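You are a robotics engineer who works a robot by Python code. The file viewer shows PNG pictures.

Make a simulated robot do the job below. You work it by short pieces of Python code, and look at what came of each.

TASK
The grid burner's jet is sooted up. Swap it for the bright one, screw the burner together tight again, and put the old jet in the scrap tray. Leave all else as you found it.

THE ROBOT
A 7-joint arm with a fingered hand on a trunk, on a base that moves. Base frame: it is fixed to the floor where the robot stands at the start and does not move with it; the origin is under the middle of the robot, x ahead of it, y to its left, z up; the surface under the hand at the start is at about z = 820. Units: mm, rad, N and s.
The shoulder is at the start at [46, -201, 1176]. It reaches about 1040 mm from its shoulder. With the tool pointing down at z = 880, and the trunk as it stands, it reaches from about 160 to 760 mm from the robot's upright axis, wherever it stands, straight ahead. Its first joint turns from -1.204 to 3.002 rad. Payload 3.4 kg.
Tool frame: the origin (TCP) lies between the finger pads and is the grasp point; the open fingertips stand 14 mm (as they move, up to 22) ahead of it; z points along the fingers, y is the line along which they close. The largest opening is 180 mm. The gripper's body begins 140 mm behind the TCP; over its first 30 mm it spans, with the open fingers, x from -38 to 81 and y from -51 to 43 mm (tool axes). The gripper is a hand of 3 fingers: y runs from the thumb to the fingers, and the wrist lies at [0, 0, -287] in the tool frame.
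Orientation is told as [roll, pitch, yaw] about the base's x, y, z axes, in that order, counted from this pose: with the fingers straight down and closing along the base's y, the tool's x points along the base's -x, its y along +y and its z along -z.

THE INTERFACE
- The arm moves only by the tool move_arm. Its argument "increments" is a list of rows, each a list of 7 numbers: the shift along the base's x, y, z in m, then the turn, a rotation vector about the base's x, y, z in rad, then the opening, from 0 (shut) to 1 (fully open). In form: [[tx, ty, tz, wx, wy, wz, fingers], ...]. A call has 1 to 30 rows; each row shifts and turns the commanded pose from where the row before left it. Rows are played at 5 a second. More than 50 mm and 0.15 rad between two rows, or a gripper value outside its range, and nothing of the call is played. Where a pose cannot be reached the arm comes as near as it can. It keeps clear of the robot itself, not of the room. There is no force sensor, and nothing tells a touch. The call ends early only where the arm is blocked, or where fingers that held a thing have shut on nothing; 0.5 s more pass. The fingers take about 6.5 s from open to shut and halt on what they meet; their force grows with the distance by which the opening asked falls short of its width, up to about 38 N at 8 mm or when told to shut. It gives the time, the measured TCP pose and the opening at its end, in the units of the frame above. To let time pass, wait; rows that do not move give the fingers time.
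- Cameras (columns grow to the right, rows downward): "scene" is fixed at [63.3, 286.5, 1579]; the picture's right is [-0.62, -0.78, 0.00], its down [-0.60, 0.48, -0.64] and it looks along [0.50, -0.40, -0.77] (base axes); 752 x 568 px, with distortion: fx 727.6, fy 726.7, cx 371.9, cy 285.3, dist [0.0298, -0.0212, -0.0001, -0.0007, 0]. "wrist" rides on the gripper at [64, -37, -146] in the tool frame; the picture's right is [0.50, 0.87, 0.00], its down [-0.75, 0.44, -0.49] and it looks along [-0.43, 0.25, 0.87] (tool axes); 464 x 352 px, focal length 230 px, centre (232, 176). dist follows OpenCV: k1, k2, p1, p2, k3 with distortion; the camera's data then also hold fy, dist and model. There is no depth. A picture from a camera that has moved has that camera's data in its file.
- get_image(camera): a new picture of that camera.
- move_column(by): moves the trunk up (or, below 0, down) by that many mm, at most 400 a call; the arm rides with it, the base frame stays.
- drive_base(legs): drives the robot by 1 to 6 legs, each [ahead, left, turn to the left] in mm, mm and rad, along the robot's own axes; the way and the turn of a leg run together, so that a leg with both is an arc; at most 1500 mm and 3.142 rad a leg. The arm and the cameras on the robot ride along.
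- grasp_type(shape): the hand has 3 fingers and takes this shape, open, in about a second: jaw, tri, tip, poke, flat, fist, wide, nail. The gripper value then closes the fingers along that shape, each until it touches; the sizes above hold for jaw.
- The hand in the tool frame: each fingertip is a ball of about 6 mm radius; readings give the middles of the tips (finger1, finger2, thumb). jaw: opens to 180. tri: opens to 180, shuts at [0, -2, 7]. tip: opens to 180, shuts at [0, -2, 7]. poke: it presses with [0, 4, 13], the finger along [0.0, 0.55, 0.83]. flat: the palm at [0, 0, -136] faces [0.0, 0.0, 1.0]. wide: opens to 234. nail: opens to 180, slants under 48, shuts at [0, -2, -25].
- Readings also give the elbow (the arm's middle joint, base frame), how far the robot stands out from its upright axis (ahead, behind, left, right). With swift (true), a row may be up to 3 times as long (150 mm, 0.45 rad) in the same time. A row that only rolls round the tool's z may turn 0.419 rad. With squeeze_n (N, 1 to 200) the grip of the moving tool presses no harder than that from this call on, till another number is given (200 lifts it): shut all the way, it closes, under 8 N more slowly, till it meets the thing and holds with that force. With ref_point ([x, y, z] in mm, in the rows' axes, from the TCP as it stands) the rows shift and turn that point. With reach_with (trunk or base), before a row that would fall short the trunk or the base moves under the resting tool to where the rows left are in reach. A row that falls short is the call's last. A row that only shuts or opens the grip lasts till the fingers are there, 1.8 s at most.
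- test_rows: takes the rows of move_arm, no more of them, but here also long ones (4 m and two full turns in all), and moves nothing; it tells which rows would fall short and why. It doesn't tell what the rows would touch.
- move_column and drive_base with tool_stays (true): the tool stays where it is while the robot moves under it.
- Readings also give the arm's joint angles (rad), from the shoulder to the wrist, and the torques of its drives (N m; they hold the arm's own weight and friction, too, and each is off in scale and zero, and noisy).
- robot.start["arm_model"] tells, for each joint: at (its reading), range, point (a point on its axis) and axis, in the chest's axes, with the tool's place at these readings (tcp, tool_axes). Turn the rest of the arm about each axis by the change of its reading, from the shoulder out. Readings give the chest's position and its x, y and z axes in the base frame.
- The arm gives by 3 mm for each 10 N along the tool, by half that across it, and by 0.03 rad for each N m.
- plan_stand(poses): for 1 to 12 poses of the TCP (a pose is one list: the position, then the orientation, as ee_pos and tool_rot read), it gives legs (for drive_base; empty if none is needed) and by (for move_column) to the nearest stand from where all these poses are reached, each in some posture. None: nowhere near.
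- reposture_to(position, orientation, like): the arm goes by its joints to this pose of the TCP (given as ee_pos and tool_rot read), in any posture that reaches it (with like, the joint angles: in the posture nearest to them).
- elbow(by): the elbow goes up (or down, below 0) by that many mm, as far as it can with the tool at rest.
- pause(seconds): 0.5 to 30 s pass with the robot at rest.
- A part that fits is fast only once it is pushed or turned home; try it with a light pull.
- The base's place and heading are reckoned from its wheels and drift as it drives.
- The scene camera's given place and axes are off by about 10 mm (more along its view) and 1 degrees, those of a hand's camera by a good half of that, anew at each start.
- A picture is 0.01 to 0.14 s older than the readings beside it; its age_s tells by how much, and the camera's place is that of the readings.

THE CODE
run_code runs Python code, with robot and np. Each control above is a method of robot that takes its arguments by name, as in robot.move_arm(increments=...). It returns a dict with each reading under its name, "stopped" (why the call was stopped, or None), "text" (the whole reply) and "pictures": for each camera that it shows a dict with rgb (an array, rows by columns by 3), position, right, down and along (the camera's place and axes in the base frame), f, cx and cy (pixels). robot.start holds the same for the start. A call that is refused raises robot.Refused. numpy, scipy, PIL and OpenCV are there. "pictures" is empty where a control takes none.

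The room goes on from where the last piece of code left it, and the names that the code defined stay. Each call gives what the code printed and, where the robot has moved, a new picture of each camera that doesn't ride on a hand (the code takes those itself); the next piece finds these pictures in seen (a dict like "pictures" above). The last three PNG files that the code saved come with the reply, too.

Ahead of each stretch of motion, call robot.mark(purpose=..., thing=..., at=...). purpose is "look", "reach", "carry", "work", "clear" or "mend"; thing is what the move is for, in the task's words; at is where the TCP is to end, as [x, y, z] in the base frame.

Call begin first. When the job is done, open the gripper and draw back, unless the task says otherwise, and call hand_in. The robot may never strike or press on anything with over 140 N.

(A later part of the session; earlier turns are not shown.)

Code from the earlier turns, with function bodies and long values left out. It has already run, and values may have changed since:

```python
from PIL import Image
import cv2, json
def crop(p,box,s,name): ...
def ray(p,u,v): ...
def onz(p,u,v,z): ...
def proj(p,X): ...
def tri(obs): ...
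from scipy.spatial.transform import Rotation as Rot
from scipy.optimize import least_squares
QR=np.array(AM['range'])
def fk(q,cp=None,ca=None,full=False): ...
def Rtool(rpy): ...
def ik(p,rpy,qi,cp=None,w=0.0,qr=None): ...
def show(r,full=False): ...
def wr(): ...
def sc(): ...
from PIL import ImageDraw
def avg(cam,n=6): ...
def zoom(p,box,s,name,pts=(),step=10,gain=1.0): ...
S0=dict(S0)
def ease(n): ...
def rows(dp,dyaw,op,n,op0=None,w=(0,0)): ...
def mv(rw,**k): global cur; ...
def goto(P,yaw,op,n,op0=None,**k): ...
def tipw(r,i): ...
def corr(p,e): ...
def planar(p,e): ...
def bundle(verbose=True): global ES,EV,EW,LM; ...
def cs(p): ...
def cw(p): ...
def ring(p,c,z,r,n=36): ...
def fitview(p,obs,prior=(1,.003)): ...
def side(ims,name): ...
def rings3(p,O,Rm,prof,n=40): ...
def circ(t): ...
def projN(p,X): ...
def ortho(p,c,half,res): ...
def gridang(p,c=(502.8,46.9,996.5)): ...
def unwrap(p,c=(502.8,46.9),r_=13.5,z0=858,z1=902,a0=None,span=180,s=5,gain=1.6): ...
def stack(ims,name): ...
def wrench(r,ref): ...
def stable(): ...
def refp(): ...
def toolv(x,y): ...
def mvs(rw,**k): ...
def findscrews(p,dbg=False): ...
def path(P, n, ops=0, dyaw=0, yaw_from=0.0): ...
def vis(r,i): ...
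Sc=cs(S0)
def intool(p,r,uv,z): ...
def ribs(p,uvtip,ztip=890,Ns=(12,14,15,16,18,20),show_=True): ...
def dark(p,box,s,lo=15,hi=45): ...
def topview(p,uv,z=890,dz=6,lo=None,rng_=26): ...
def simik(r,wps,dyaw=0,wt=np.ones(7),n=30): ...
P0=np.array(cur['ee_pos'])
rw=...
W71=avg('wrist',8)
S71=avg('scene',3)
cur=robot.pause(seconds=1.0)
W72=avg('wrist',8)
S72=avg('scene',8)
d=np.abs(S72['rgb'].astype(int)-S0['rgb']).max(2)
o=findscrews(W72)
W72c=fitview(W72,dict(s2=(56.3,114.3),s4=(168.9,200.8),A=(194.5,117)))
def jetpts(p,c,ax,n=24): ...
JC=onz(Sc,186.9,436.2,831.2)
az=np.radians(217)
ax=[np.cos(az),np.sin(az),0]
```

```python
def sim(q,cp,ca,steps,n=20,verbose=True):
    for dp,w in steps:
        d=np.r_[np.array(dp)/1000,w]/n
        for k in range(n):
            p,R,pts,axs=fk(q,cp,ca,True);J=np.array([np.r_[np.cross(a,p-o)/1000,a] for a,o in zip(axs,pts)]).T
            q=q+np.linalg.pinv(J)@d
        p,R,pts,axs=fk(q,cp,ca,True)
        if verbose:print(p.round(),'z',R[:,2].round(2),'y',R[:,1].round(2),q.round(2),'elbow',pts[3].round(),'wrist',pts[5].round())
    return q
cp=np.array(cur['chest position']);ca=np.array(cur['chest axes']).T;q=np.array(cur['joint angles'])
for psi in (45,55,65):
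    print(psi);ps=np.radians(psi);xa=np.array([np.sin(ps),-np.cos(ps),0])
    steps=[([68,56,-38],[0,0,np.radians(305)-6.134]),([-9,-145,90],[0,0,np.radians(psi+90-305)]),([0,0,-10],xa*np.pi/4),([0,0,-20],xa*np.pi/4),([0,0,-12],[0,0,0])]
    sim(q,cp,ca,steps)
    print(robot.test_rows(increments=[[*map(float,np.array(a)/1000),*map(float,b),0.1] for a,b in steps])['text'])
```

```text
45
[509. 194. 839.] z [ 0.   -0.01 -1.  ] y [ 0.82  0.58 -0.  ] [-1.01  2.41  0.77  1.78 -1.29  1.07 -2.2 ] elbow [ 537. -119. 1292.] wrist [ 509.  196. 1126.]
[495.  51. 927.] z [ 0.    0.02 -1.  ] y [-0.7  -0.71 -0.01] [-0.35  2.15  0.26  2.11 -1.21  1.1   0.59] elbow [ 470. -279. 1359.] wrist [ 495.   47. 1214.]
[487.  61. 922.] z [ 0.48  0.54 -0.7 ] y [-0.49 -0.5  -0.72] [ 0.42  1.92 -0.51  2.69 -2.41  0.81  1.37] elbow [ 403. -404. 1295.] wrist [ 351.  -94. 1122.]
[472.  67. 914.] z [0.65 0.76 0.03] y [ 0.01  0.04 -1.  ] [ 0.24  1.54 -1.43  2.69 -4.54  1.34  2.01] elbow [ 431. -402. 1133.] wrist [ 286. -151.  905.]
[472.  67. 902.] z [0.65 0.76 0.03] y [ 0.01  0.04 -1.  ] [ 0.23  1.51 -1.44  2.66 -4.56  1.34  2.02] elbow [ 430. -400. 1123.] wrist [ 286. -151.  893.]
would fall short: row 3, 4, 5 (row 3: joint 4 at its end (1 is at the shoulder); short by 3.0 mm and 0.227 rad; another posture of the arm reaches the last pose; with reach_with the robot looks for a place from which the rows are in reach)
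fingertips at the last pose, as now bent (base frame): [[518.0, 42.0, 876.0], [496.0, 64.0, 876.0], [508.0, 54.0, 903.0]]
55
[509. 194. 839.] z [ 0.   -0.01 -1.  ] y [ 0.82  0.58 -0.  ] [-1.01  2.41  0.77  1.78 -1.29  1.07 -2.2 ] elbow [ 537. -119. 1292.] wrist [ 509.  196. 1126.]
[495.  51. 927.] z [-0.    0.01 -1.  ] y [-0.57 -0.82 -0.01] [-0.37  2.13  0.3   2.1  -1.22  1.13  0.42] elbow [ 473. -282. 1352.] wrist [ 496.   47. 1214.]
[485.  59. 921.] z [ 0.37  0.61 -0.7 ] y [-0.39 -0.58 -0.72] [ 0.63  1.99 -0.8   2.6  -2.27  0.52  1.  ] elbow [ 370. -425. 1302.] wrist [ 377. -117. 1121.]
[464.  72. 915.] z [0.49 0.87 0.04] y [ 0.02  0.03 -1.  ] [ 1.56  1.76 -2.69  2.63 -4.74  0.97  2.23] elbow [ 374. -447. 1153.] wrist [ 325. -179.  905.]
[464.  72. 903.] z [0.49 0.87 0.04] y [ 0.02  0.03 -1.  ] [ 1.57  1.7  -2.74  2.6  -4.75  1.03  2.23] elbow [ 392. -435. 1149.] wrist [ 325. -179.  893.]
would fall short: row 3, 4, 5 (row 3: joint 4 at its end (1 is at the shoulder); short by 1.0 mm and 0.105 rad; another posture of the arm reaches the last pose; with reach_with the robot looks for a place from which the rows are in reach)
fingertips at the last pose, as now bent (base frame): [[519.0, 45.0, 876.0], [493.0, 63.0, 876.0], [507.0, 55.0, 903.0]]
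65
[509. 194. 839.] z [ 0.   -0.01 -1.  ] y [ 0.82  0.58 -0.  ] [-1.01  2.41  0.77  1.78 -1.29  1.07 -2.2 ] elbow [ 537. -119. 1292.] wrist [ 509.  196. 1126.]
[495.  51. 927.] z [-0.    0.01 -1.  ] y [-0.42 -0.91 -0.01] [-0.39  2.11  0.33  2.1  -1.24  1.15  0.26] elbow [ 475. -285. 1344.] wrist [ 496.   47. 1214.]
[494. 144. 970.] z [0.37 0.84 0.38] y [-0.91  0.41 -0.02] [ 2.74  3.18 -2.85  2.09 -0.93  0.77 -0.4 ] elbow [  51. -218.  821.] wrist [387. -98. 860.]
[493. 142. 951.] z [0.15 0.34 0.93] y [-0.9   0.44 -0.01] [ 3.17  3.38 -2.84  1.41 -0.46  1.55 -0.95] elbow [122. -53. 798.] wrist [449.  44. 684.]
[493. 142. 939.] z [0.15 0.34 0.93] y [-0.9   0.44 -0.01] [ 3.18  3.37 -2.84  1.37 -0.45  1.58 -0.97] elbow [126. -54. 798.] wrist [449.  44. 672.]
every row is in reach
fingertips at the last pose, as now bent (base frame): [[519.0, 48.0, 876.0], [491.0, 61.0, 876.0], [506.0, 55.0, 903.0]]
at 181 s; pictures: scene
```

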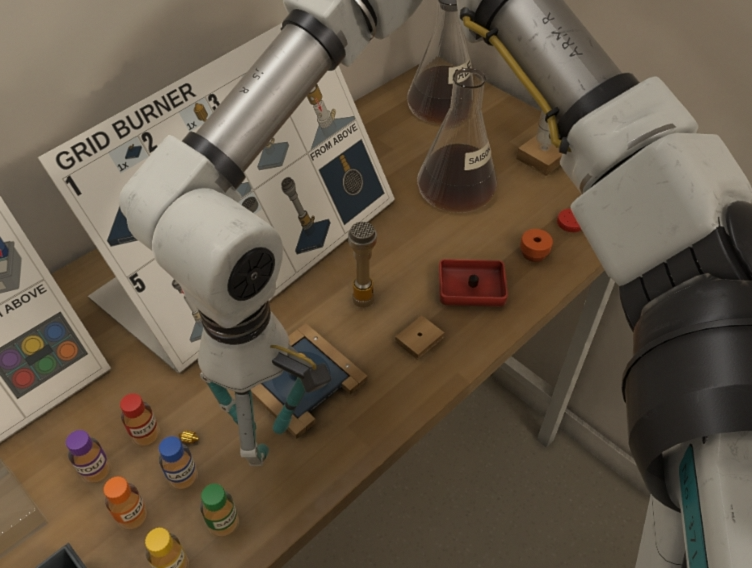

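```python
for up,psi in ((140,15),(140,30),(140,40),(100,30)):
    print(up,psi);ps=np.radians(psi);xa=np.array([np.sin(ps),-np.cos(ps),0])
    q1=sim(q,cp,ca,[([68,56,-38],[0,0,np.radians(305)-6.134])],verbose=False)
    steps=[([-9,-145,90-up],[0,0,np.radians(psi+90-305)]),([0,0,-5],xa*np.pi/6),([0,0,-10],xa*np.pi/6),([0,0,-15],xa*np.pi/6),([0,0,-12],[0,0,0])]
    sim(q1,cp+[0,0,up],ca,steps,n=60)
```

```text
140 15
[499.  49. 929.] z [ 0.    0.01 -1.  ] y [-0.97 -0.26 -0.01] [-0.7   2.3   0.19  2.06 -1.37  0.72  1.22] elbow [ 512. -197. 1476.] wrist [ 498.   47. 1216.]
[499.  52. 926.] z [ 0.48  0.15 -0.86] y [-0.83 -0.22 -0.51] [-0.9   2.38  0.43  2.46 -2.42  1.11  2.35] elbow [ 531. -142. 1450.] wrist [ 360.    9. 1173.]
[498.  53. 916.] z [ 0.83  0.25 -0.49] y [-0.48 -0.12 -0.87] [-1.5   2.63  0.56  2.49 -2.93  2.01  2.73] elbow [ 542.  -24. 1282.] wrist [ 258.  -18. 1058.]
[497.  53. 902.] z [0.96 0.28 0.01] y [ 0.    0.01 -1.  ] [-1.88  2.86  0.48  2.11 -3.17  2.51  2.79] elbow [ 482.   29. 1145.] wrist [221. -28. 900.]
[497.  53. 890.] z [0.96 0.28 0.01] y [ 0.    0.01 -1.  ] [-1.9   2.86  0.48  2.07 -3.18  2.5   2.8 ] elbow [ 478.   27. 1137.] wrist [221. -28. 888.]
140 30
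[499.  49. 929.] z [ 0.    0.01 -1.  ] y [-0.86 -0.5  -0.01] [-0.72  2.26  0.23  2.05 -1.4   0.77  0.97] elbow [ 514. -208. 1466.] wrist [ 499.   47. 1216.]
[499.  52. 926.] z [ 0.43  0.27 -0.86] y [-0.75 -0.43 -0.51] [-0.83  2.11  0.38  2.48 -2.51  1.02  1.91] elbow [ 521. -243. 1419.] wrist [ 375.  -25. 1173.]
[498.  53. 917.] z [ 0.75  0.45 -0.49] y [-0.43 -0.24 -0.87] [-1.53  2.15  0.55  2.61 -3.47  1.73  2.2 ] elbow [ 543. -209. 1278.] wrist [ 284.  -77. 1058.]
[497.  52. 902.] z [0.86 0.52 0.01] y [ 0.    0.02 -1.  ] [-1.99  2.4   0.55  2.27 -4.09  2.24  2.22] elbow [ 516. -145. 1148.] wrist [251. -96. 899.]
[497.  52. 890.] z [0.86 0.52 0.01] y [ 0.    0.02 -1.  ] [-2.02  2.41  0.57  2.23 -4.08  2.23  2.24] elbow [ 513. -144. 1141.] wrist [251. -96. 887.]
140 40
[499.  49. 929.] z [-0.    0.01 -1.  ] y [-0.76 -0.64 -0.01] [-0.73  2.23  0.26  2.05 -1.41  0.79  0.8 ] elbow [ 515. -214. 1459.] wrist [ 499.   47. 1216.]
[499.  51. 925.] z [ 0.38  0.34 -0.86] y [-0.66 -0.55 -0.51] [-0.71  1.94  0.28  2.47 -2.48  0.91  1.55] elbow [ 499. -305. 1395.] wrist [ 389.  -45. 1173.]
[498.  52. 917.] z [ 0.66  0.57 -0.49] y [-0.38 -0.31 -0.87] [-1.46  1.83  0.51  2.62 -3.65  1.34  1.98] elbow [ 498. -322. 1290.] wrist [ 309. -112. 1058.]
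[496.  53. 903.] z [0.75 0.66 0.01] y [ 0.    0.02 -1.  ] [-2.06  2.15  0.62  2.27 -4.36  1.91  2.18] elbow [ 507. -237. 1170.] wrist [ 279. -136.  899.]
[496.  53. 891.] z [0.75 0.66 0.01] y [ 0.    0.02 -1.  ] [-2.08  2.18  0.63  2.23 -4.35  1.92  2.2 ] elbow [ 506. -231. 1161.] wrist [ 279. -136.  887.]
100 30
[499.  50. 929.] z [ 0.    0.01 -1.  ] y [-0.86 -0.5  -0.01] [-0.6   2.23  0.22  2.08 -1.33  0.85  0.92] elbow [ 500. -228. 1443.] wrist [ 498.   47. 1216.]
[499.  52. 925.] z [ 0.43  0.27 -0.86] y [-0.75 -0.43 -0.51] [-0.63  2.12  0.3   2.52 -2.37  0.99  1.84] elbow [ 503. -259. 1413.] wrist [ 375.  -25. 1173.]
[498.  53. 917.] z [ 0.75  0.45 -0.49] y [-0.43 -0.24 -0.87] [-1.39  2.09  0.53  2.7  -3.4   1.71  2.15] elbow [ 540. -229. 1268.] wrist [ 284.  -77. 1058.]
[496.  52. 902.] z [0.86 0.52 0.01] y [ 0.    0.02 -1.  ] [-1.91  2.35  0.52  2.39 -4.13  2.25  2.15] elbow [ 527. -156. 1134.] wrist [250. -96. 899.]
[496.  52. 890.] z [0.86 0.52 0.01] y [ 0.    0.02 -1.  ] [-1.94  2.36  0.53  2.36 -4.12  2.24  2.17] elbow [ 524. -154. 1126.] wrist [250. -96. 887.]
at 181 s; pictures: none, as the robot has not moved
```

```python
def Rtilt(psi,tilt):
    ps=np.radians(psi);xa=np.array([np.sin(ps),-np.cos(ps),0])
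    return Rot.from_rotvec(xa*np.radians(tilt)).as_matrix()@Rtool([0,0,ps+np.pi/2])
def ikR(p,Rt,qi,cp,ca,w=0.02,m=0.1):
    def f(q):
        a,b=fk(q,cp,ca);return np.r_[(a-p)/30,Rot.from_matrix(b@Rt.T).as_rotvec()*10,w*(q-qi)]
    lo,hi=QR[:,0]+m,QR[:,1]-m;hi[3]=QR[3,1]-0.02
    s=least_squares(f,np.clip(qi,lo+1e-3,hi-1e-3),bounds=(lo,hi));return s.x,np.linalg.norm(s.fun[:6])
for up,psi in ((0,65),(0,72),(100,60),(100,68),(200,55),(200,65)):
    print(up,psi);qq=np.array([-0.39,2.11,0.33,2.1,-1.24,1.15,0.26])
    for tl in range(0,91,5):
        qq,e=ikR(np.array([503,45,905.]),Rtilt(psi,tl),qq,cp+[0,0,up],ca)
        if tl%15==0 and tl>15:
            p,R,pts,axs=fk(qq,cp+[0,0,up],ca,True);print(' ',tl,qq.round(2),round(e,2),'elb',pts[3].round(),'wr',pts[5].round(),'ax6',axs[5].round(2))
p,R,pts,axs=fk(q,cp,ca,True);print('now ax6',axs[5],pts[5])
zoom(S72,(60,0,460,400),2.5,'a.png',step=20,pts=[proj(Sc,pts[5]+axs[5]*k) for k in range(-120,121,20)]+[proj(Sc,pts[5]-axs[4]*k) for k in range(0,300,20)])
```

```text
0 65
  30 [ 0.37  1.99 -0.57  2.37 -1.62  0.6   0.29] 0.0 elb [ 396. -398. 1319.] wr [ 442.  -85. 1154.] ax6 [-0.97  0.18 -0.15]
  45 [ 0.6   2.04 -0.94  2.44 -1.99  0.26  0.49] 0.0 elb [ 362. -425. 1315.] wr [ 417. -139. 1108.] ax6 [-0.94  0.07 -0.33]
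  60 [ 1.19  2.02 -1.58  2.47 -2.45  0.12  0.69] 0.0 elb [ 314. -473. 1239.] wr [ 398. -181. 1049.] ax6 [-0.83  0.04 -0.55]
  75 [ 1.7   2.14 -2.16  2.4  -2.66 -0.1   0.62] 0.0 elb [ 256. -496. 1149.] wr [ 386. -207.  979.] ax6 [-0.8   0.21 -0.56]
  90 [ 1.97  2.25 -2.47  2.27 -2.76 -0.38  0.56] 0.25 elb [ 218. -492. 1081.] wr [ 384. -219.  914.] ax6 [-0.77  0.35 -0.53]
0 72
  30 [-0.34  1.11  0.62  2.33 -1.76  1.44 -0.05] 0.0 elb [ 371. -412. 1023.] wr [ 459.  -92. 1154.] ax6 [-0.94  0.35  0.03]
  45 [-0.48  0.77  0.78  2.36 -1.76  1.3  -0.35] 0.0 elb [ 267. -414.  945.] wr [ 440. -148. 1108.] ax6 [-0.82  0.52  0.24]
  60 [-0.54  0.49  0.8   2.32 -1.65  1.13 -0.71] 0.0 elb [ 169. -387.  896.] wr [ 426. -192. 1049.] ax6 [-0.62  0.54  0.57]
  75 [-0.52  0.24  0.75  2.21 -1.45  1.07 -1.12] 0.0 elb [ 100. -331.  859.] wr [ 417. -219.  979.] ax6 [-0.35  0.36  0.87]
  90 [-0.44  0.05  0.72  2.07 -1.25  1.13 -1.46] 0.0 elb [  66. -263.  832.] wr [ 414. -228.  905.] ax6 [-0.11  0.04  0.99]
100 60
  30 [-0.13  1.87 -0.27  2.36 -2.17  0.59  0.82] 0.0 elb [ 454. -364. 1369.] wr [ 431.  -79. 1154.] ax6 [-0.91 -0.21 -0.37]
  45 [ 0.5   1.79 -1.    2.48 -2.76  0.5   1.16] 0.0 elb [ 416. -412. 1334.] wr [ 402. -131. 1108.] ax6 [-0.67 -0.36 -0.65]
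  60 [ 1.92  2.04 -2.43  2.4  -2.76  0.26  0.7 ] 0.0 elb [ 295. -480. 1213.] wr [ 379. -171. 1049.] ax6 [-0.82  0.1  -0.56]
  75 [ 1.91  2.16 -2.47  2.29 -2.76 -0.08  0.59] 1.13 elb [ 250. -491. 1203.] wr [ 381. -211. 1017.] ax6 [-0.82  0.23 -0.52]
  90 [ 1.9   2.21 -2.47  2.21 -2.76 -0.34  0.56] 2.59 elb [ 230. -494. 1200.] wr [ 388. -241.  999.] ax6 [-0.8   0.3  -0.52]
100 68
  30 [-0.09  1.89 -0.37  2.3  -2.    0.46  0.51] 0.0 elb [ 449. -365. 1380.] wr [ 449.  -88. 1154.] ax6 [-0.97 -0.07 -0.24]
  45 [ 0.38  1.83 -0.91  2.39 -2.63  0.29  0.95] 0.0 elb [ 417. -406. 1353.] wr [ 427. -143. 1108.] ax6 [-0.75 -0.32 -0.58]
  60 [ 1.62  1.91 -2.19  2.32 -2.76  0.08  0.75] 0.0 elb [ 337. -468. 1260.] wr [ 410. -186. 1049.] ax6 [-0.81 -0.04 -0.59]
  75 [ 1.87  2.04 -2.47  2.2  -2.76 -0.23  0.6 ] 0.66 elb [ 291. -483. 1219.] wr [ 408. -220. 1002.] ax6 [-0.84  0.14 -0.53]
  90 [ 1.24  1.44 -2.47  1.85 -1.84 -1.22 -0.24] 0.0 elb [ 460. -369. 1223.] wr [ 395. -221.  905.] ax6 [-0.9   0.36  0.24]
200 55
  30 [-1.05  1.78  0.45  2.29 -2.59  0.69  1.16] 0.0 elb [ 489. -337. 1388.] wr [ 421.  -73. 1154.] ax6 [-0.78 -0.42 -0.46]
  45 [-0.76  1.22  0.2   2.3  -2.76  0.58  0.76] 0.0 elb [ 353. -443. 1268.] wr [ 387. -121. 1108.] ax6 [-0.87  0.02 -0.49]
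  60 [-0.83  0.87  0.25  2.19 -2.76  0.23  0.4 ] 0.0 elb [ 235. -460. 1203.] wr [ 360. -159. 1049.] ax6 [-0.87  0.37 -0.34]
  75 [-0.79  0.73  0.17  2.   -2.76 -0.19  0.25] 0.0 elb [ 193. -447. 1171.] wr [ 344. -182.  979.] ax6 [-0.83  0.5  -0.24]
  90 [-0.68  0.67  0.03  1.76 -2.76 -0.6   0.19] 0.0 elb [ 189. -423. 1136.] wr [ 338. -190.  905.] ax6 [-0.8   0.56 -0.19]
200 65
  30 [-0.94  1.7   0.35  2.2  -2.38  0.55  0.73] 0.0 elb [ 471. -361. 1381.] wr [ 442.  -85. 1154.] ax6 [-0.92 -0.21 -0.33]
  45 [-0.95  1.38  0.32  2.21 -2.65  0.36  0.67] 0.0 elb [ 392. -430. 1318.] wr [ 417. -139. 1108.] ax6 [-0.9  -0.06 -0.44]
  60 [-0.89  1.12  0.24  2.11 -2.76  0.05  0.51] 0.0 elb [ 313. -460. 1260.] wr [ 398. -181. 1049.] ax6 [-0.89  0.15 -0.43]
  75 [-0.79  0.96  0.1   1.92 -2.76 -0.33  0.36] 0.0 elb [ 269. -456. 1212.] wr [ 386. -207.  979.] ax6 [-0.89  0.31 -0.34]
  90 [-0.62  0.87 -0.07  1.69 -2.76 -0.71  0.29] 0.0 elb [ 258. -432. 1165.] wr [ 382. -215.  905.] ax6 [-0.87  0.41 -0.29]
now ax6 [-0.9851456  -0.17187219 -0.00370052] [ 439.11685164  139.74255903 1164.1511895 ]
at 181 s; pictures: a.png
```

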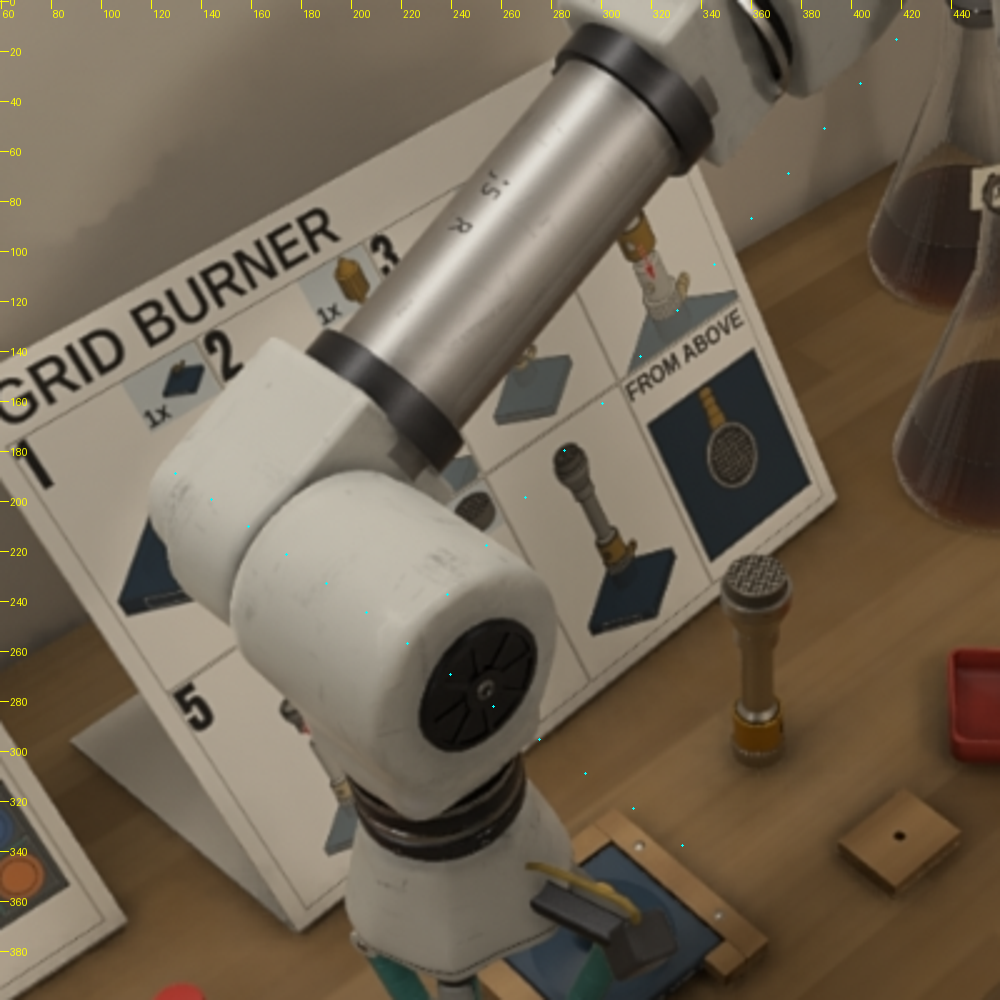

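```python
robot.mark(purpose='mend',thing='bright jet',at=[512,193,838])
P0=np.array(cur['ee_pos'])
rw=path(np.array([[450,142,920],[505,187,928],[512.3,193,915],[512.3,193,900]])-P0,12,ops=[22,26,26],dyaw=np.radians(304)-(2*np.pi+cur['tool_rot'][2]))
print(robot.test_rows(increments=rw+[[0,0,-0.062,0,0,0,0.13]])['text'])
mv(rw);print(cur['elbow'])
W73=avg('wrist',6);R73=cur;S73=sc()
def axis_pts(p,r,zs): return [proj(cw(p),np.array(r['ee_pos'])+Rtool(r['tool_rot'])@[0,0,z]) for z in zs]
zoom(W73,(100,30,400,330),3.2,'a.png',step=20,gain=1.3,pts=axis_pts(W73,cur,[69]))
```

```text
every row is in reach
fingertips at the last pose, as now bent (base frame): [[510.0, 210.0, 830.0], [528.0, 185.0, 830.0], [496.0, 183.0, 829.0]]
t 183.6 stop None pos [511.4, 193.3, 897.7] rot [-0.004, -0.004, -0.979] open 26.4
  q [-0.888, 2.393, 0.771, 1.799, -1.208, 1.154, -2.217] tq [19.35, 4.18, 7.4, -2.1, 0.68, -0.12, -0.17]
  tips [[17.2, 9.9, 7.6], [-17.0, 9.7, 7.5], [0.3, -19.6, 6.5]]
[522.5, -135.1, 1325.1]
at 184 s; pictures: scene, a.png
```

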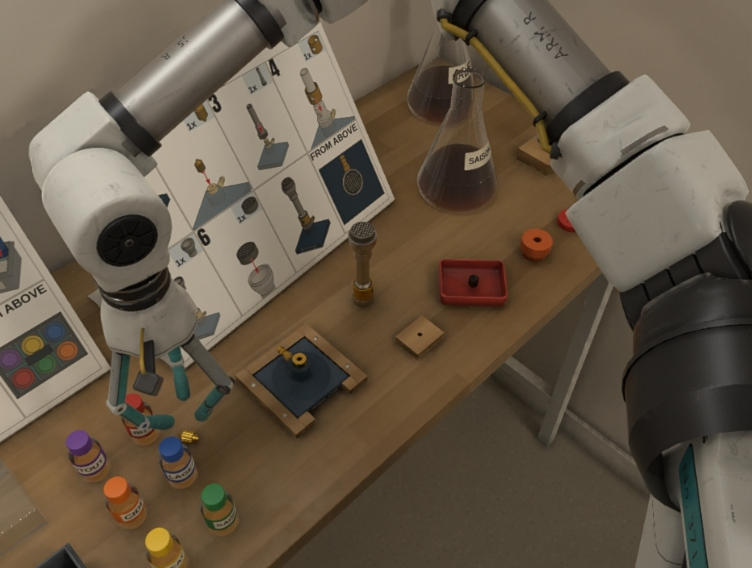

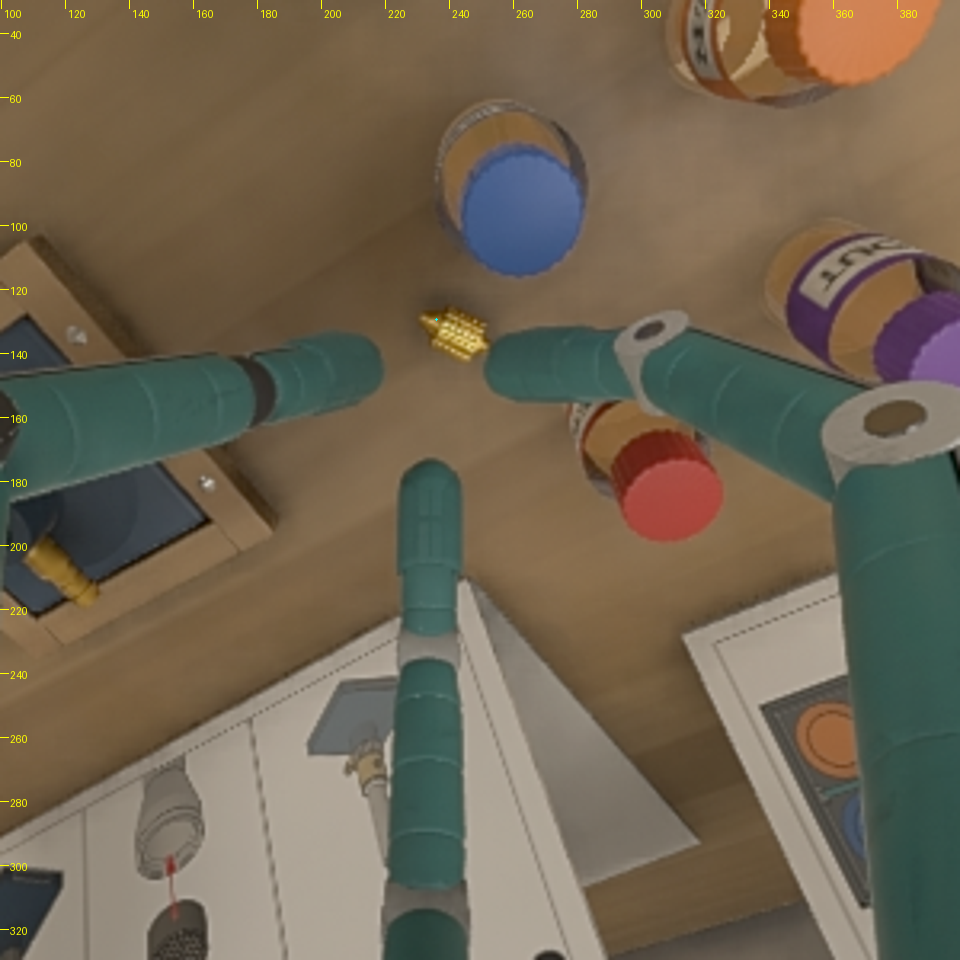

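```python
def tooltop(p,r,zt,half=20,res=0.05,c=(0,5),gain=1.3):
    # the wrist picture laid on the tool plane z=zt; x to the right, y down
    cam=cw(p);Rt=Rtool(r['tool_rot']);g=np.arange(-half,half,res);X,Y=np.meshgrid(g+c[0],g+c[1])
    P=np.array(r['ee_pos'])+np.stack([X,Y,0*X+zt],-1)@Rt.T;uv=projN(cam,P).astype(np.float32)
    a=cv2.remap(p['rgb'],uv[...,0],uv[...,1],cv2.INTER_CUBIC);I=Image.fromarray((255*(a/255.)**(1/gain)).astype(np.uint8));d=ImageDraw.Draw(I)
    for k in range(-40,41,5):
        for m in range(-40,41,5):
            x=(k-c[0]+half)/res;y=(m-c[1]+half)/res;d.ellipse([x-1,y-1,x+1,y+1],fill='red' if k==0 or m==0 else 'cyan')
        d.text(((k-c[0]+half)/res+2,2),str(k),fill='yellow');d.text((2,(k-c[1]+half)/res+2),str(k),fill='yellow')
    return I
tooltop(W73,cur,897.7-830.7).save('a.png')
for nm,uv,z in (('blue cap',(262.5,96),896),('blue shoulder',(259.2,84.5),868),('red cap',(309.5,184.5),896)):
    t_,P=intool(W73,cur,uv,z);print(nm,t_.round(1),P.round(1),'lateral to finger1',(t_[0]*.5-t_[1]*.866).round(1))
print(tri([(Sc,186.7,436.3),(cw(W73),243.5,133.6),(cw(W72),260.8,220.3)]))
o=findscrews(W73);print({k:(np.array(v)-proj(cw(W73),LM[k])).round(1).tolist() for k,v in o.items()})
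```

```text
blue cap [45.5 -8.3  1.6] [479.1 226.4 896. ] lateral to finger1 29.9
blue shoulder [48.  -9.5 29.5] [476.8 227.7 868. ] lateral to finger1 32.2
red cap [10.7 58.   1.4] [553.5 234.5 896. ] lateral to finger1 -44.8
(array([517.6, 198.5, 830.7]), [0.9, 0.6, 1.0])
{'s3': [-0.9, 1.2], 's4': [-0.5, 0.9]}
at 184 s; pictures: a.png
```

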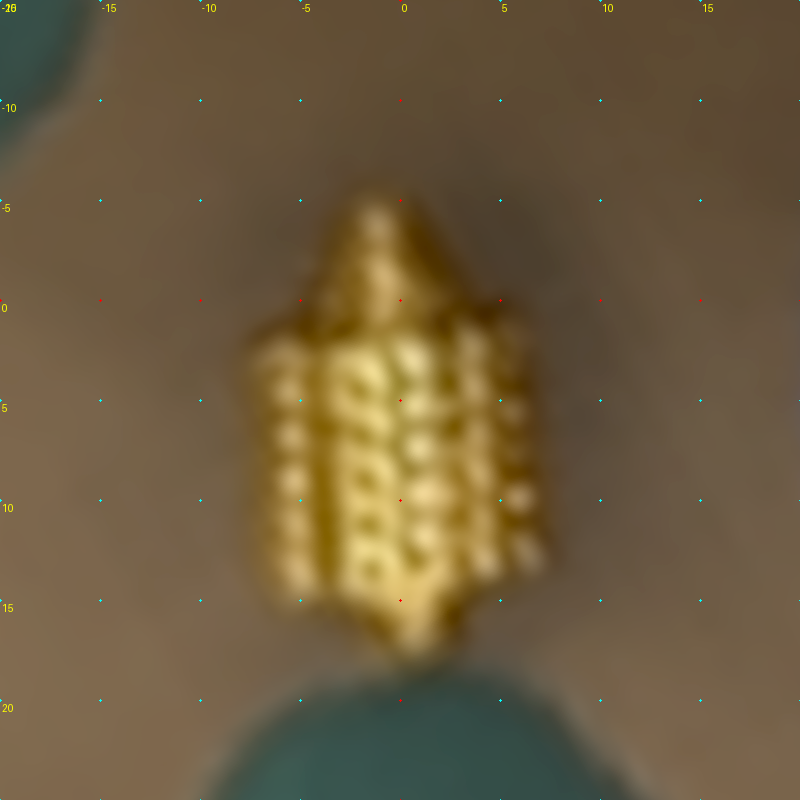

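```python
v=toolv(-0.2,-1.8)
mv(rows([v[0],v[1],848-898.5],0.03,24,8,op0=26,w=(0.003,0.003)))
W74=avg('wrist',6);R74=cur;S74=avg('scene',3);REF=cur
tooltop(W74,cur,cur['ee_pos'][2]-830.7,half=25,res=0.06).save('a.png')
zoom(W74,(100,30,400,330),3.2,'b.png',step=20,gain=1.3)
```

```text
t 185.6 stop None pos [508.8, 191.7, 849.4] rot [-0.001, 0.0, -0.945] open 25.8
  q [-0.965, 2.409, 0.737, 1.798, -1.267, 1.058, -2.224] tq [19.28, 3.87, 7.44, -1.7, 0.64, -0.11, -0.19]
  tips [[16.2, 9.0, 6.7], [-15.8, 9.3, 7.1], [0.3, -19.6, 6.5]]
at 186 s; pictures: scene, a.png, b.png
```

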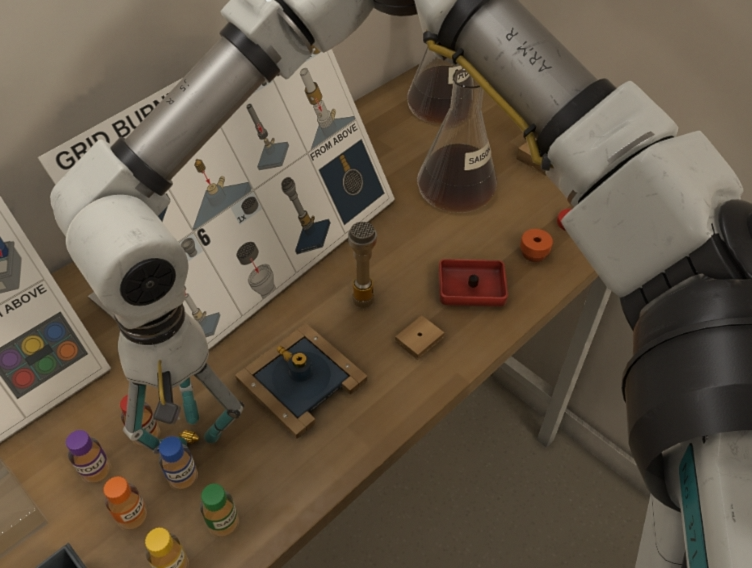

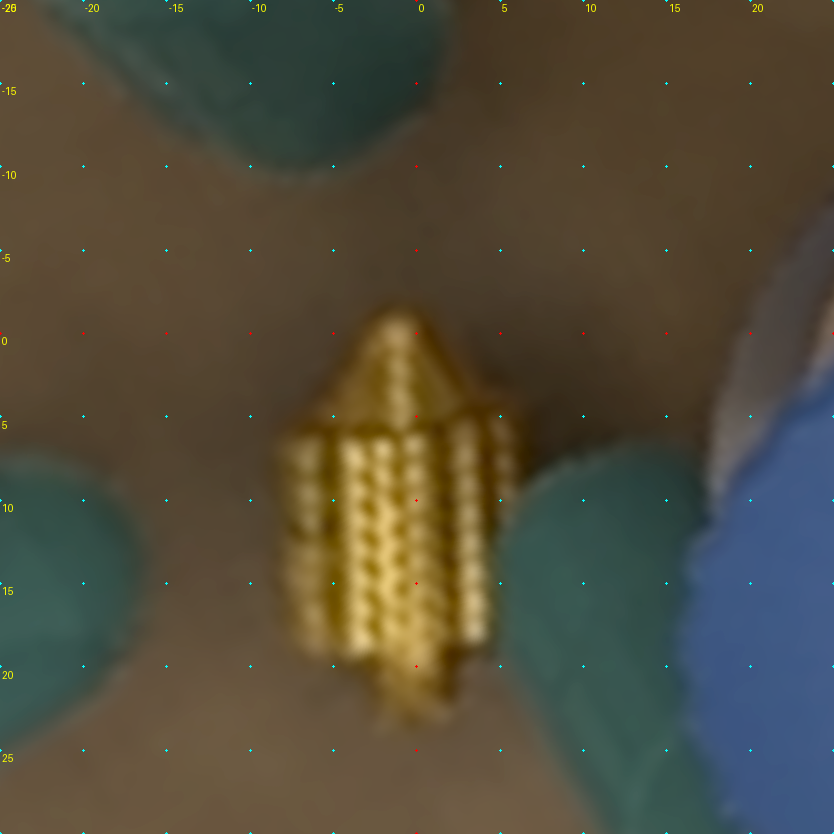

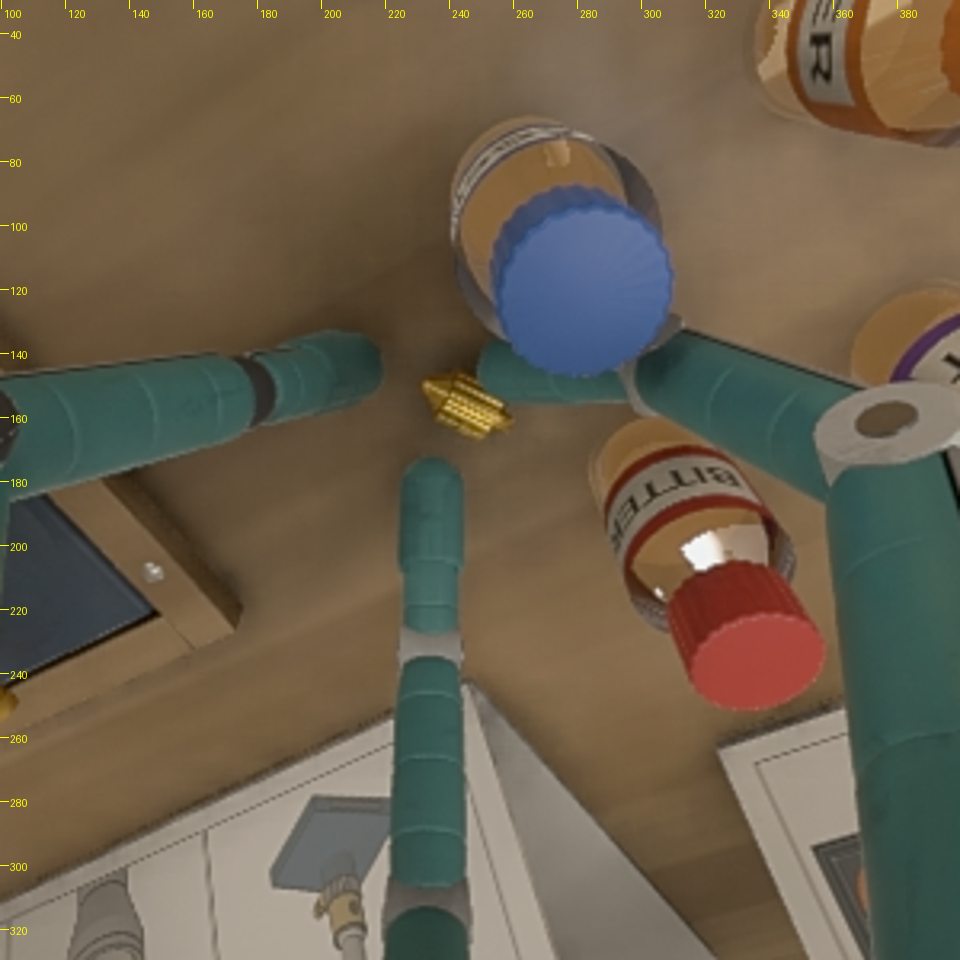

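```python
v=toolv(-1.1,1.0)
mv(rows([v[0],v[1],-11.2],0,21,4,op0=24));print(wrench(cur,REF))
W75=avg('wrist',6);R75=cur;S75=avg('scene',4)
tooltop(W75,cur,7,half=25,res=0.06).save('a.png')
zoom(S75,(150,400,240,470),11,'b.png',gain=1.5,pts=[proj(Sc,tipw(cur,i)) for i in range(3)])
```

```text
t 186.8 stop None pos [511.7, 191.7, 836.9] rot [-0.001, 0.0, -0.945] open 22.0
  q [-1.002, 2.405, 0.752, 1.787, -1.29, 1.052, -2.218] tq [20.12, 2.72, 7.37, -1.21, 0.61, -0.11, -0.17]
  tips [[15.0, 8.1, 6.8], [-14.5, 8.2, 7.3], [0.3, -16.9, 6.8]]
[-0.02 -2.35  1.32  0.64 -0.02 -0.02]
at 187 s; pictures: scene, a.png, b.png
```

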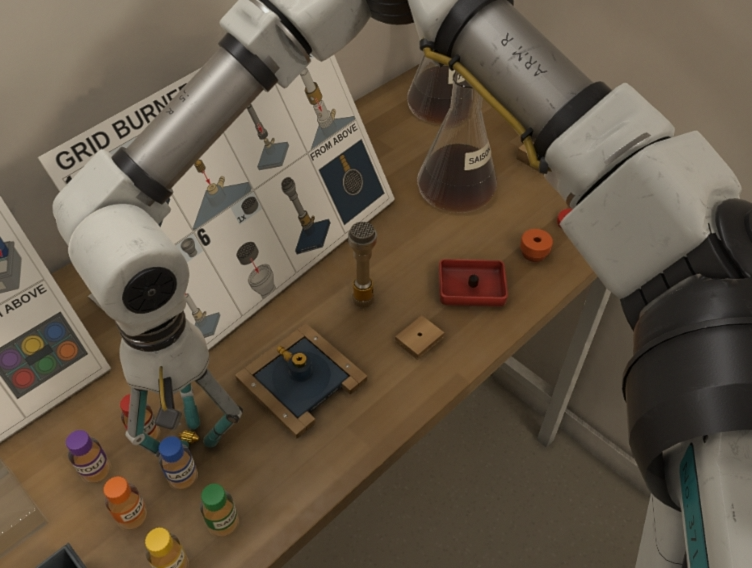

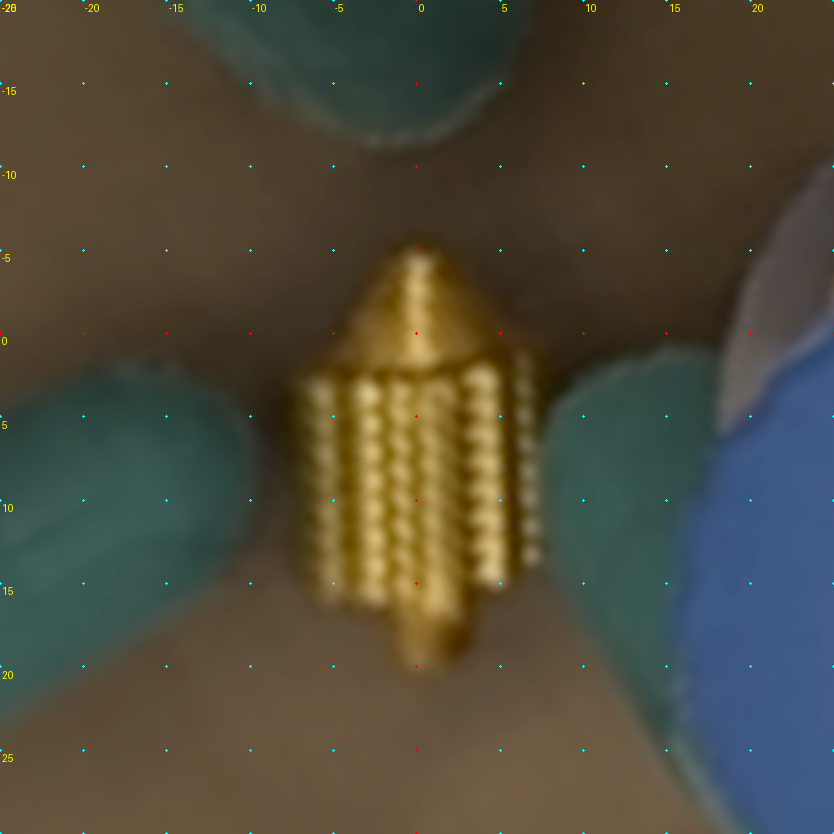

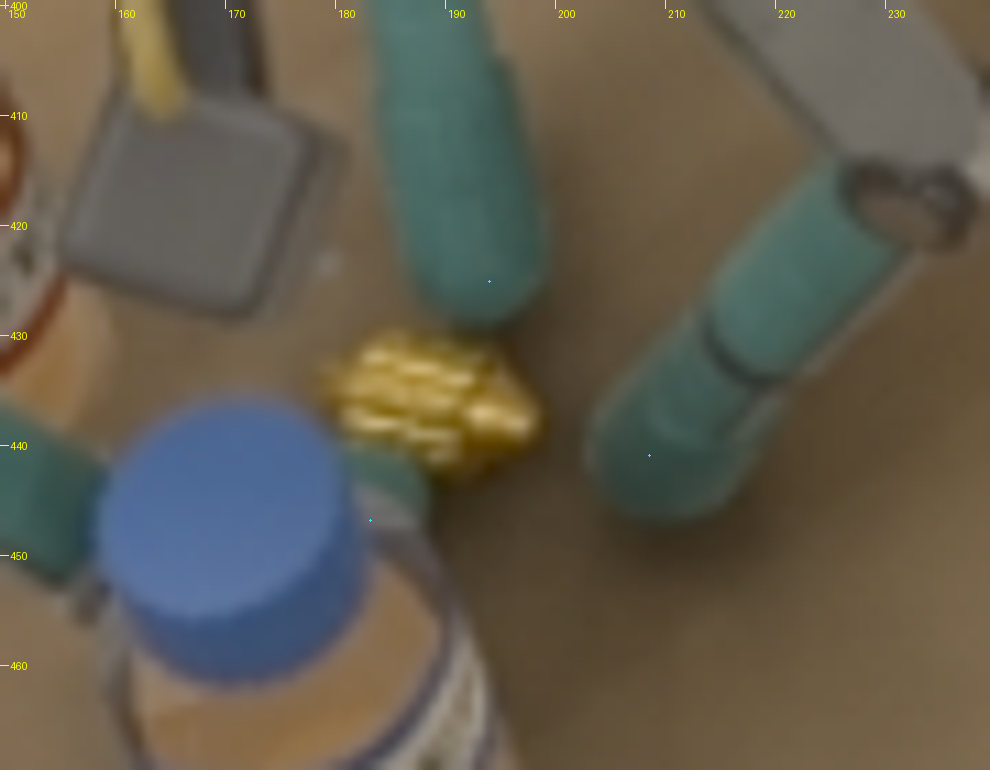

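```python
OP=13/180
mv([[0,0,0,0,0,0,OP]]*2,squeeze_n=3)
W76=avg('wrist',6);R76=cur;S76=avg('scene',4)
tooltop(W76,cur,7,half=25,res=0.06).save('a.png')
zoom(S76,(150,400,240,470),11,'b.png',gain=1.5,pts=[proj(Sc,tipw(cur,i)) for i in range(3)])
```

```text
t 187.6 stop None pos [511.4, 191.3, 837.4] rot [-0.001, 0.0, -0.945] open 11.4
  q [-1.0, 2.403, 0.752, 1.789, -1.292, 1.052, -2.218] tq [19.48, 2.89, 7.56, -1.37, 0.72, -0.05, -0.2]
  tips [[11.7, 5.7, 8.0], [-12.2, 6.0, 8.1], [-0.5, -11.0, 8.0]]
at 188 s; pictures: scene, a.png, b.png
```

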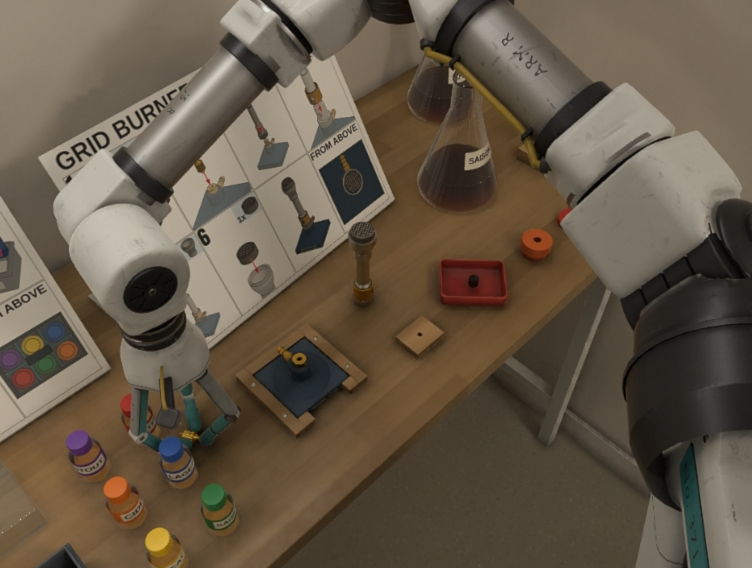

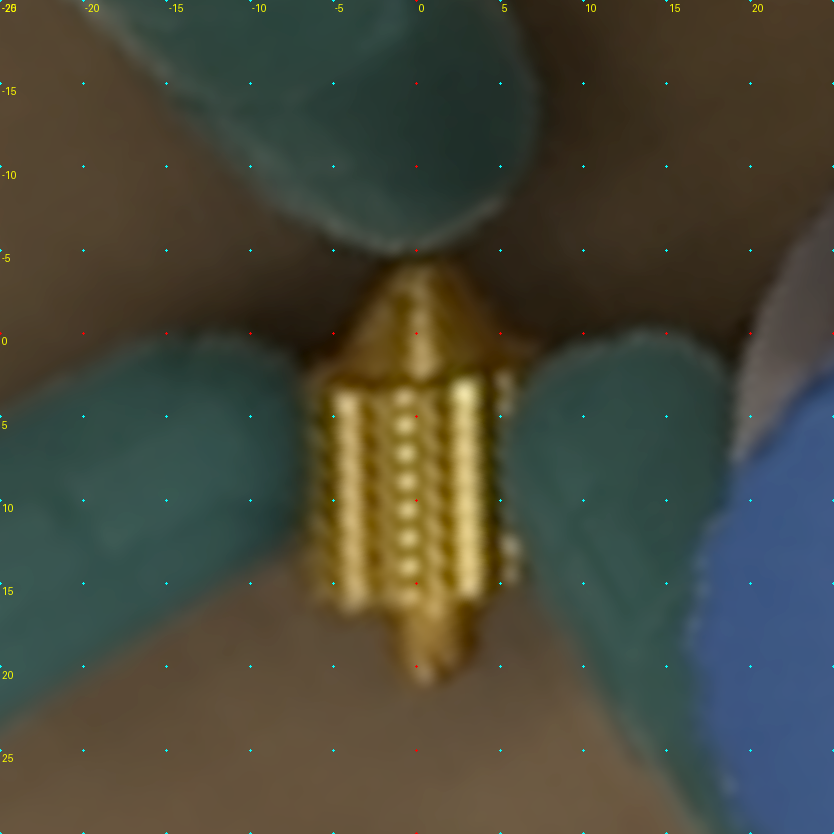

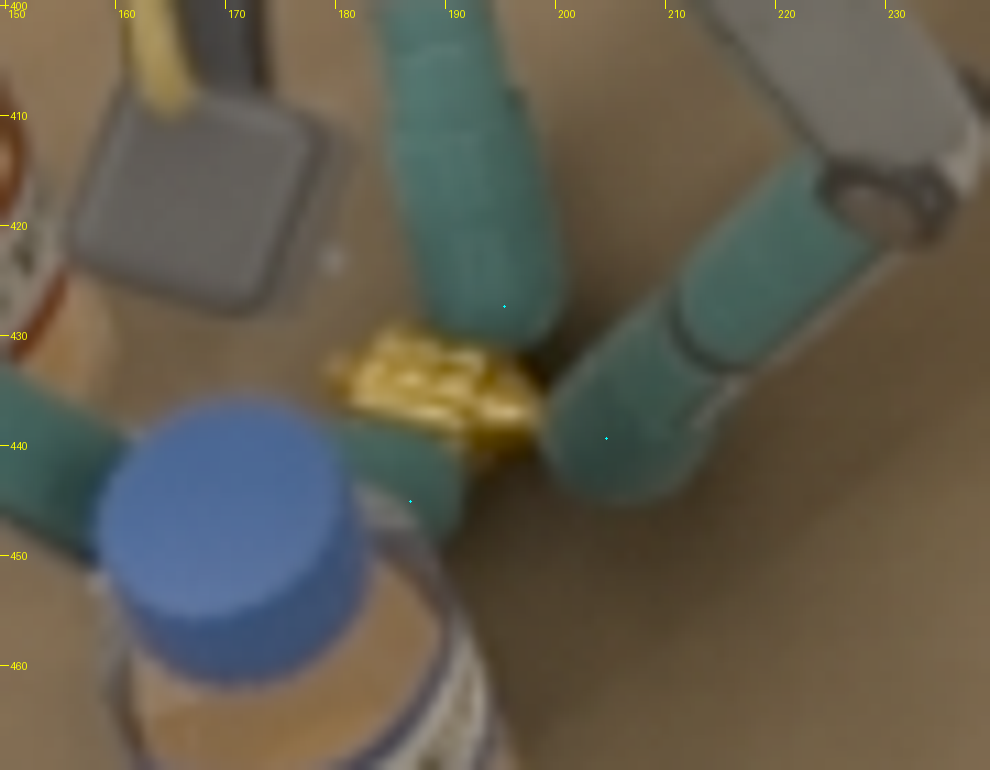

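```python
Sa=avg('scene');Wa=avg('wrist');Ra=cur
Image.fromarray(Sa['rgb']).resize((1128,852),Image.BICUBIC).save('a.png')
zoom(Wa,(0,0,464,352),2.5,'b.png',step=50)
tooltop(Wa,cur,7,half=22,res=0.06,c=(0,6)).save('c.png')
print(QR)
```

```text
[[-1.15192  2.96706]
 [-0.40143  2.56563]
 [-2.56563  2.56563]
 [ 0.03491  2.51327]
 [-2.86234  2.86234]
 [-2.00713  2.00713]
 [-3.00197  3.00197]]
at 188 s; pictures: a.png, b.png, c.png
```

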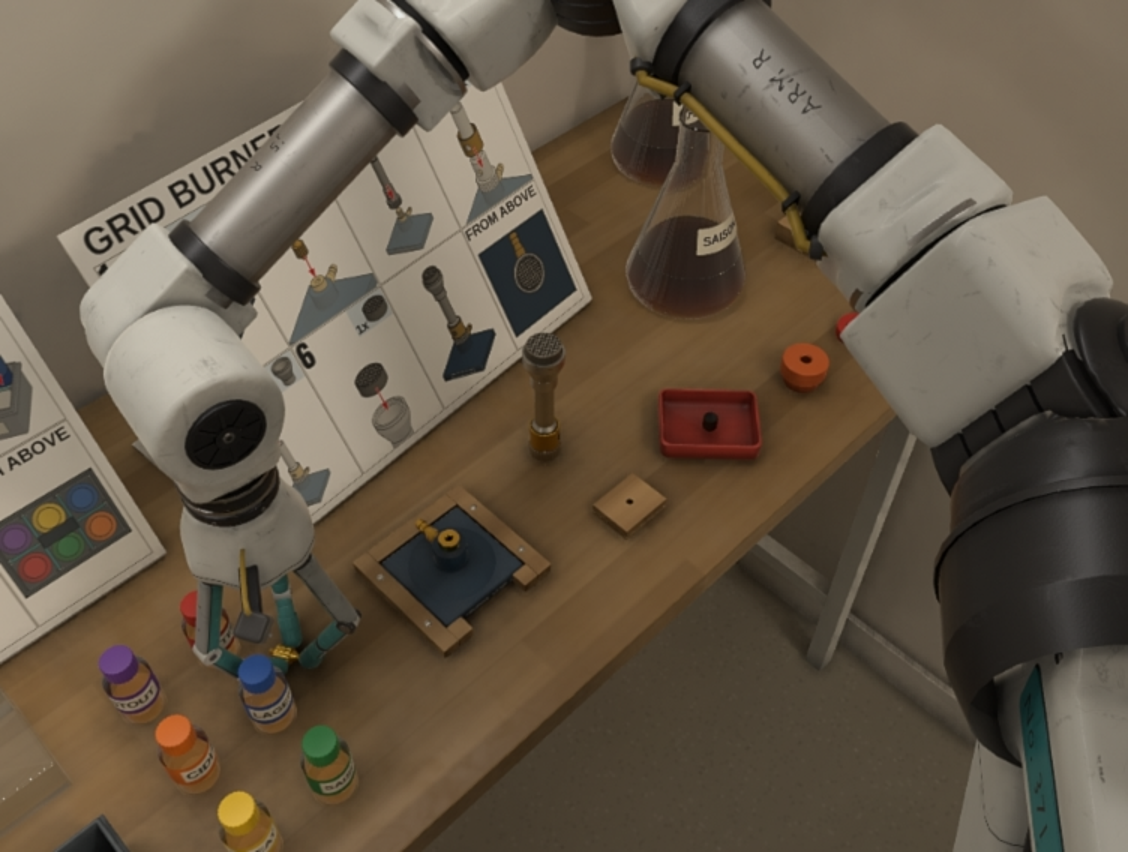

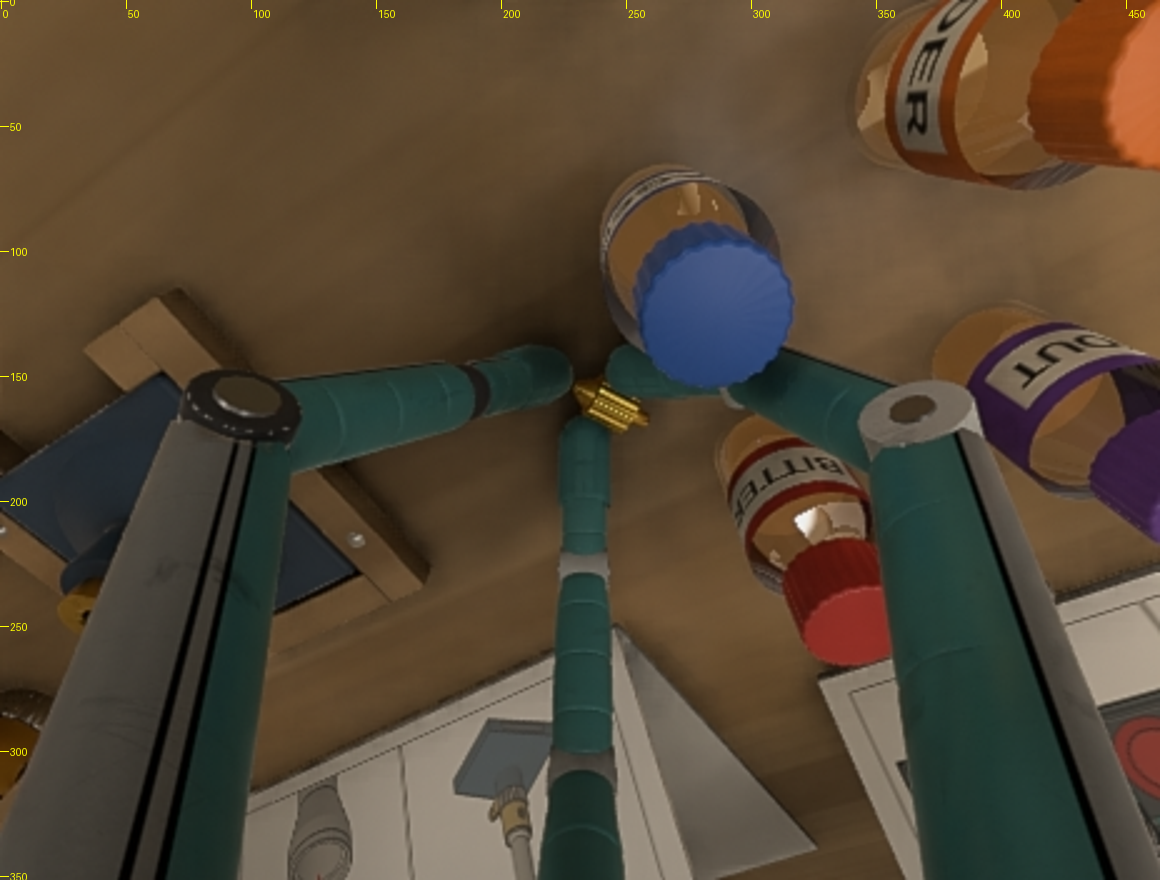

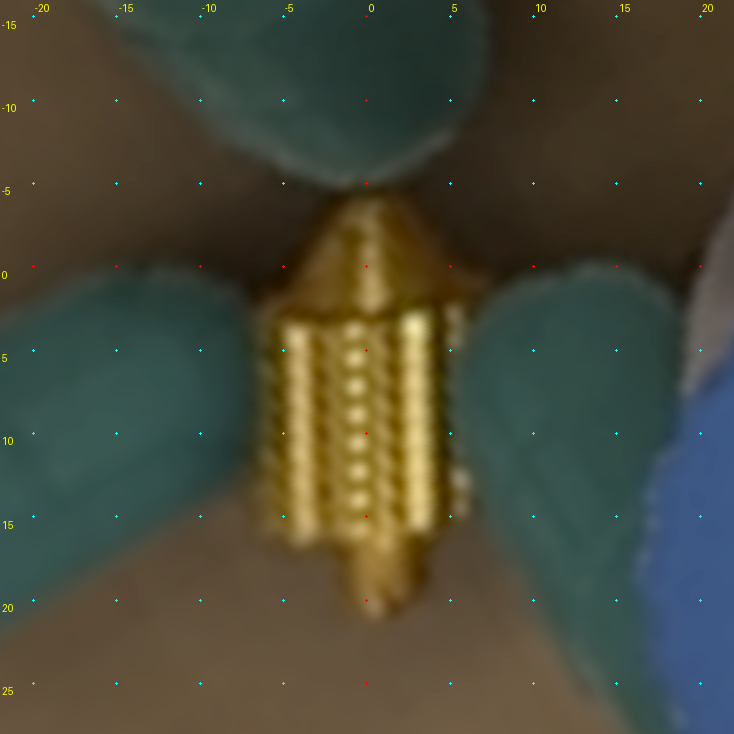

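```python
Image.fromarray(S0['rgb']).resize((1128,852),Image.BICUBIC).save('a.png')
print(onz(cs(Sa),420,335,834.5))
```

```text
[ 457.47188496 -107.18318679  834.5       ]
at 188 s; pictures: a.png
```

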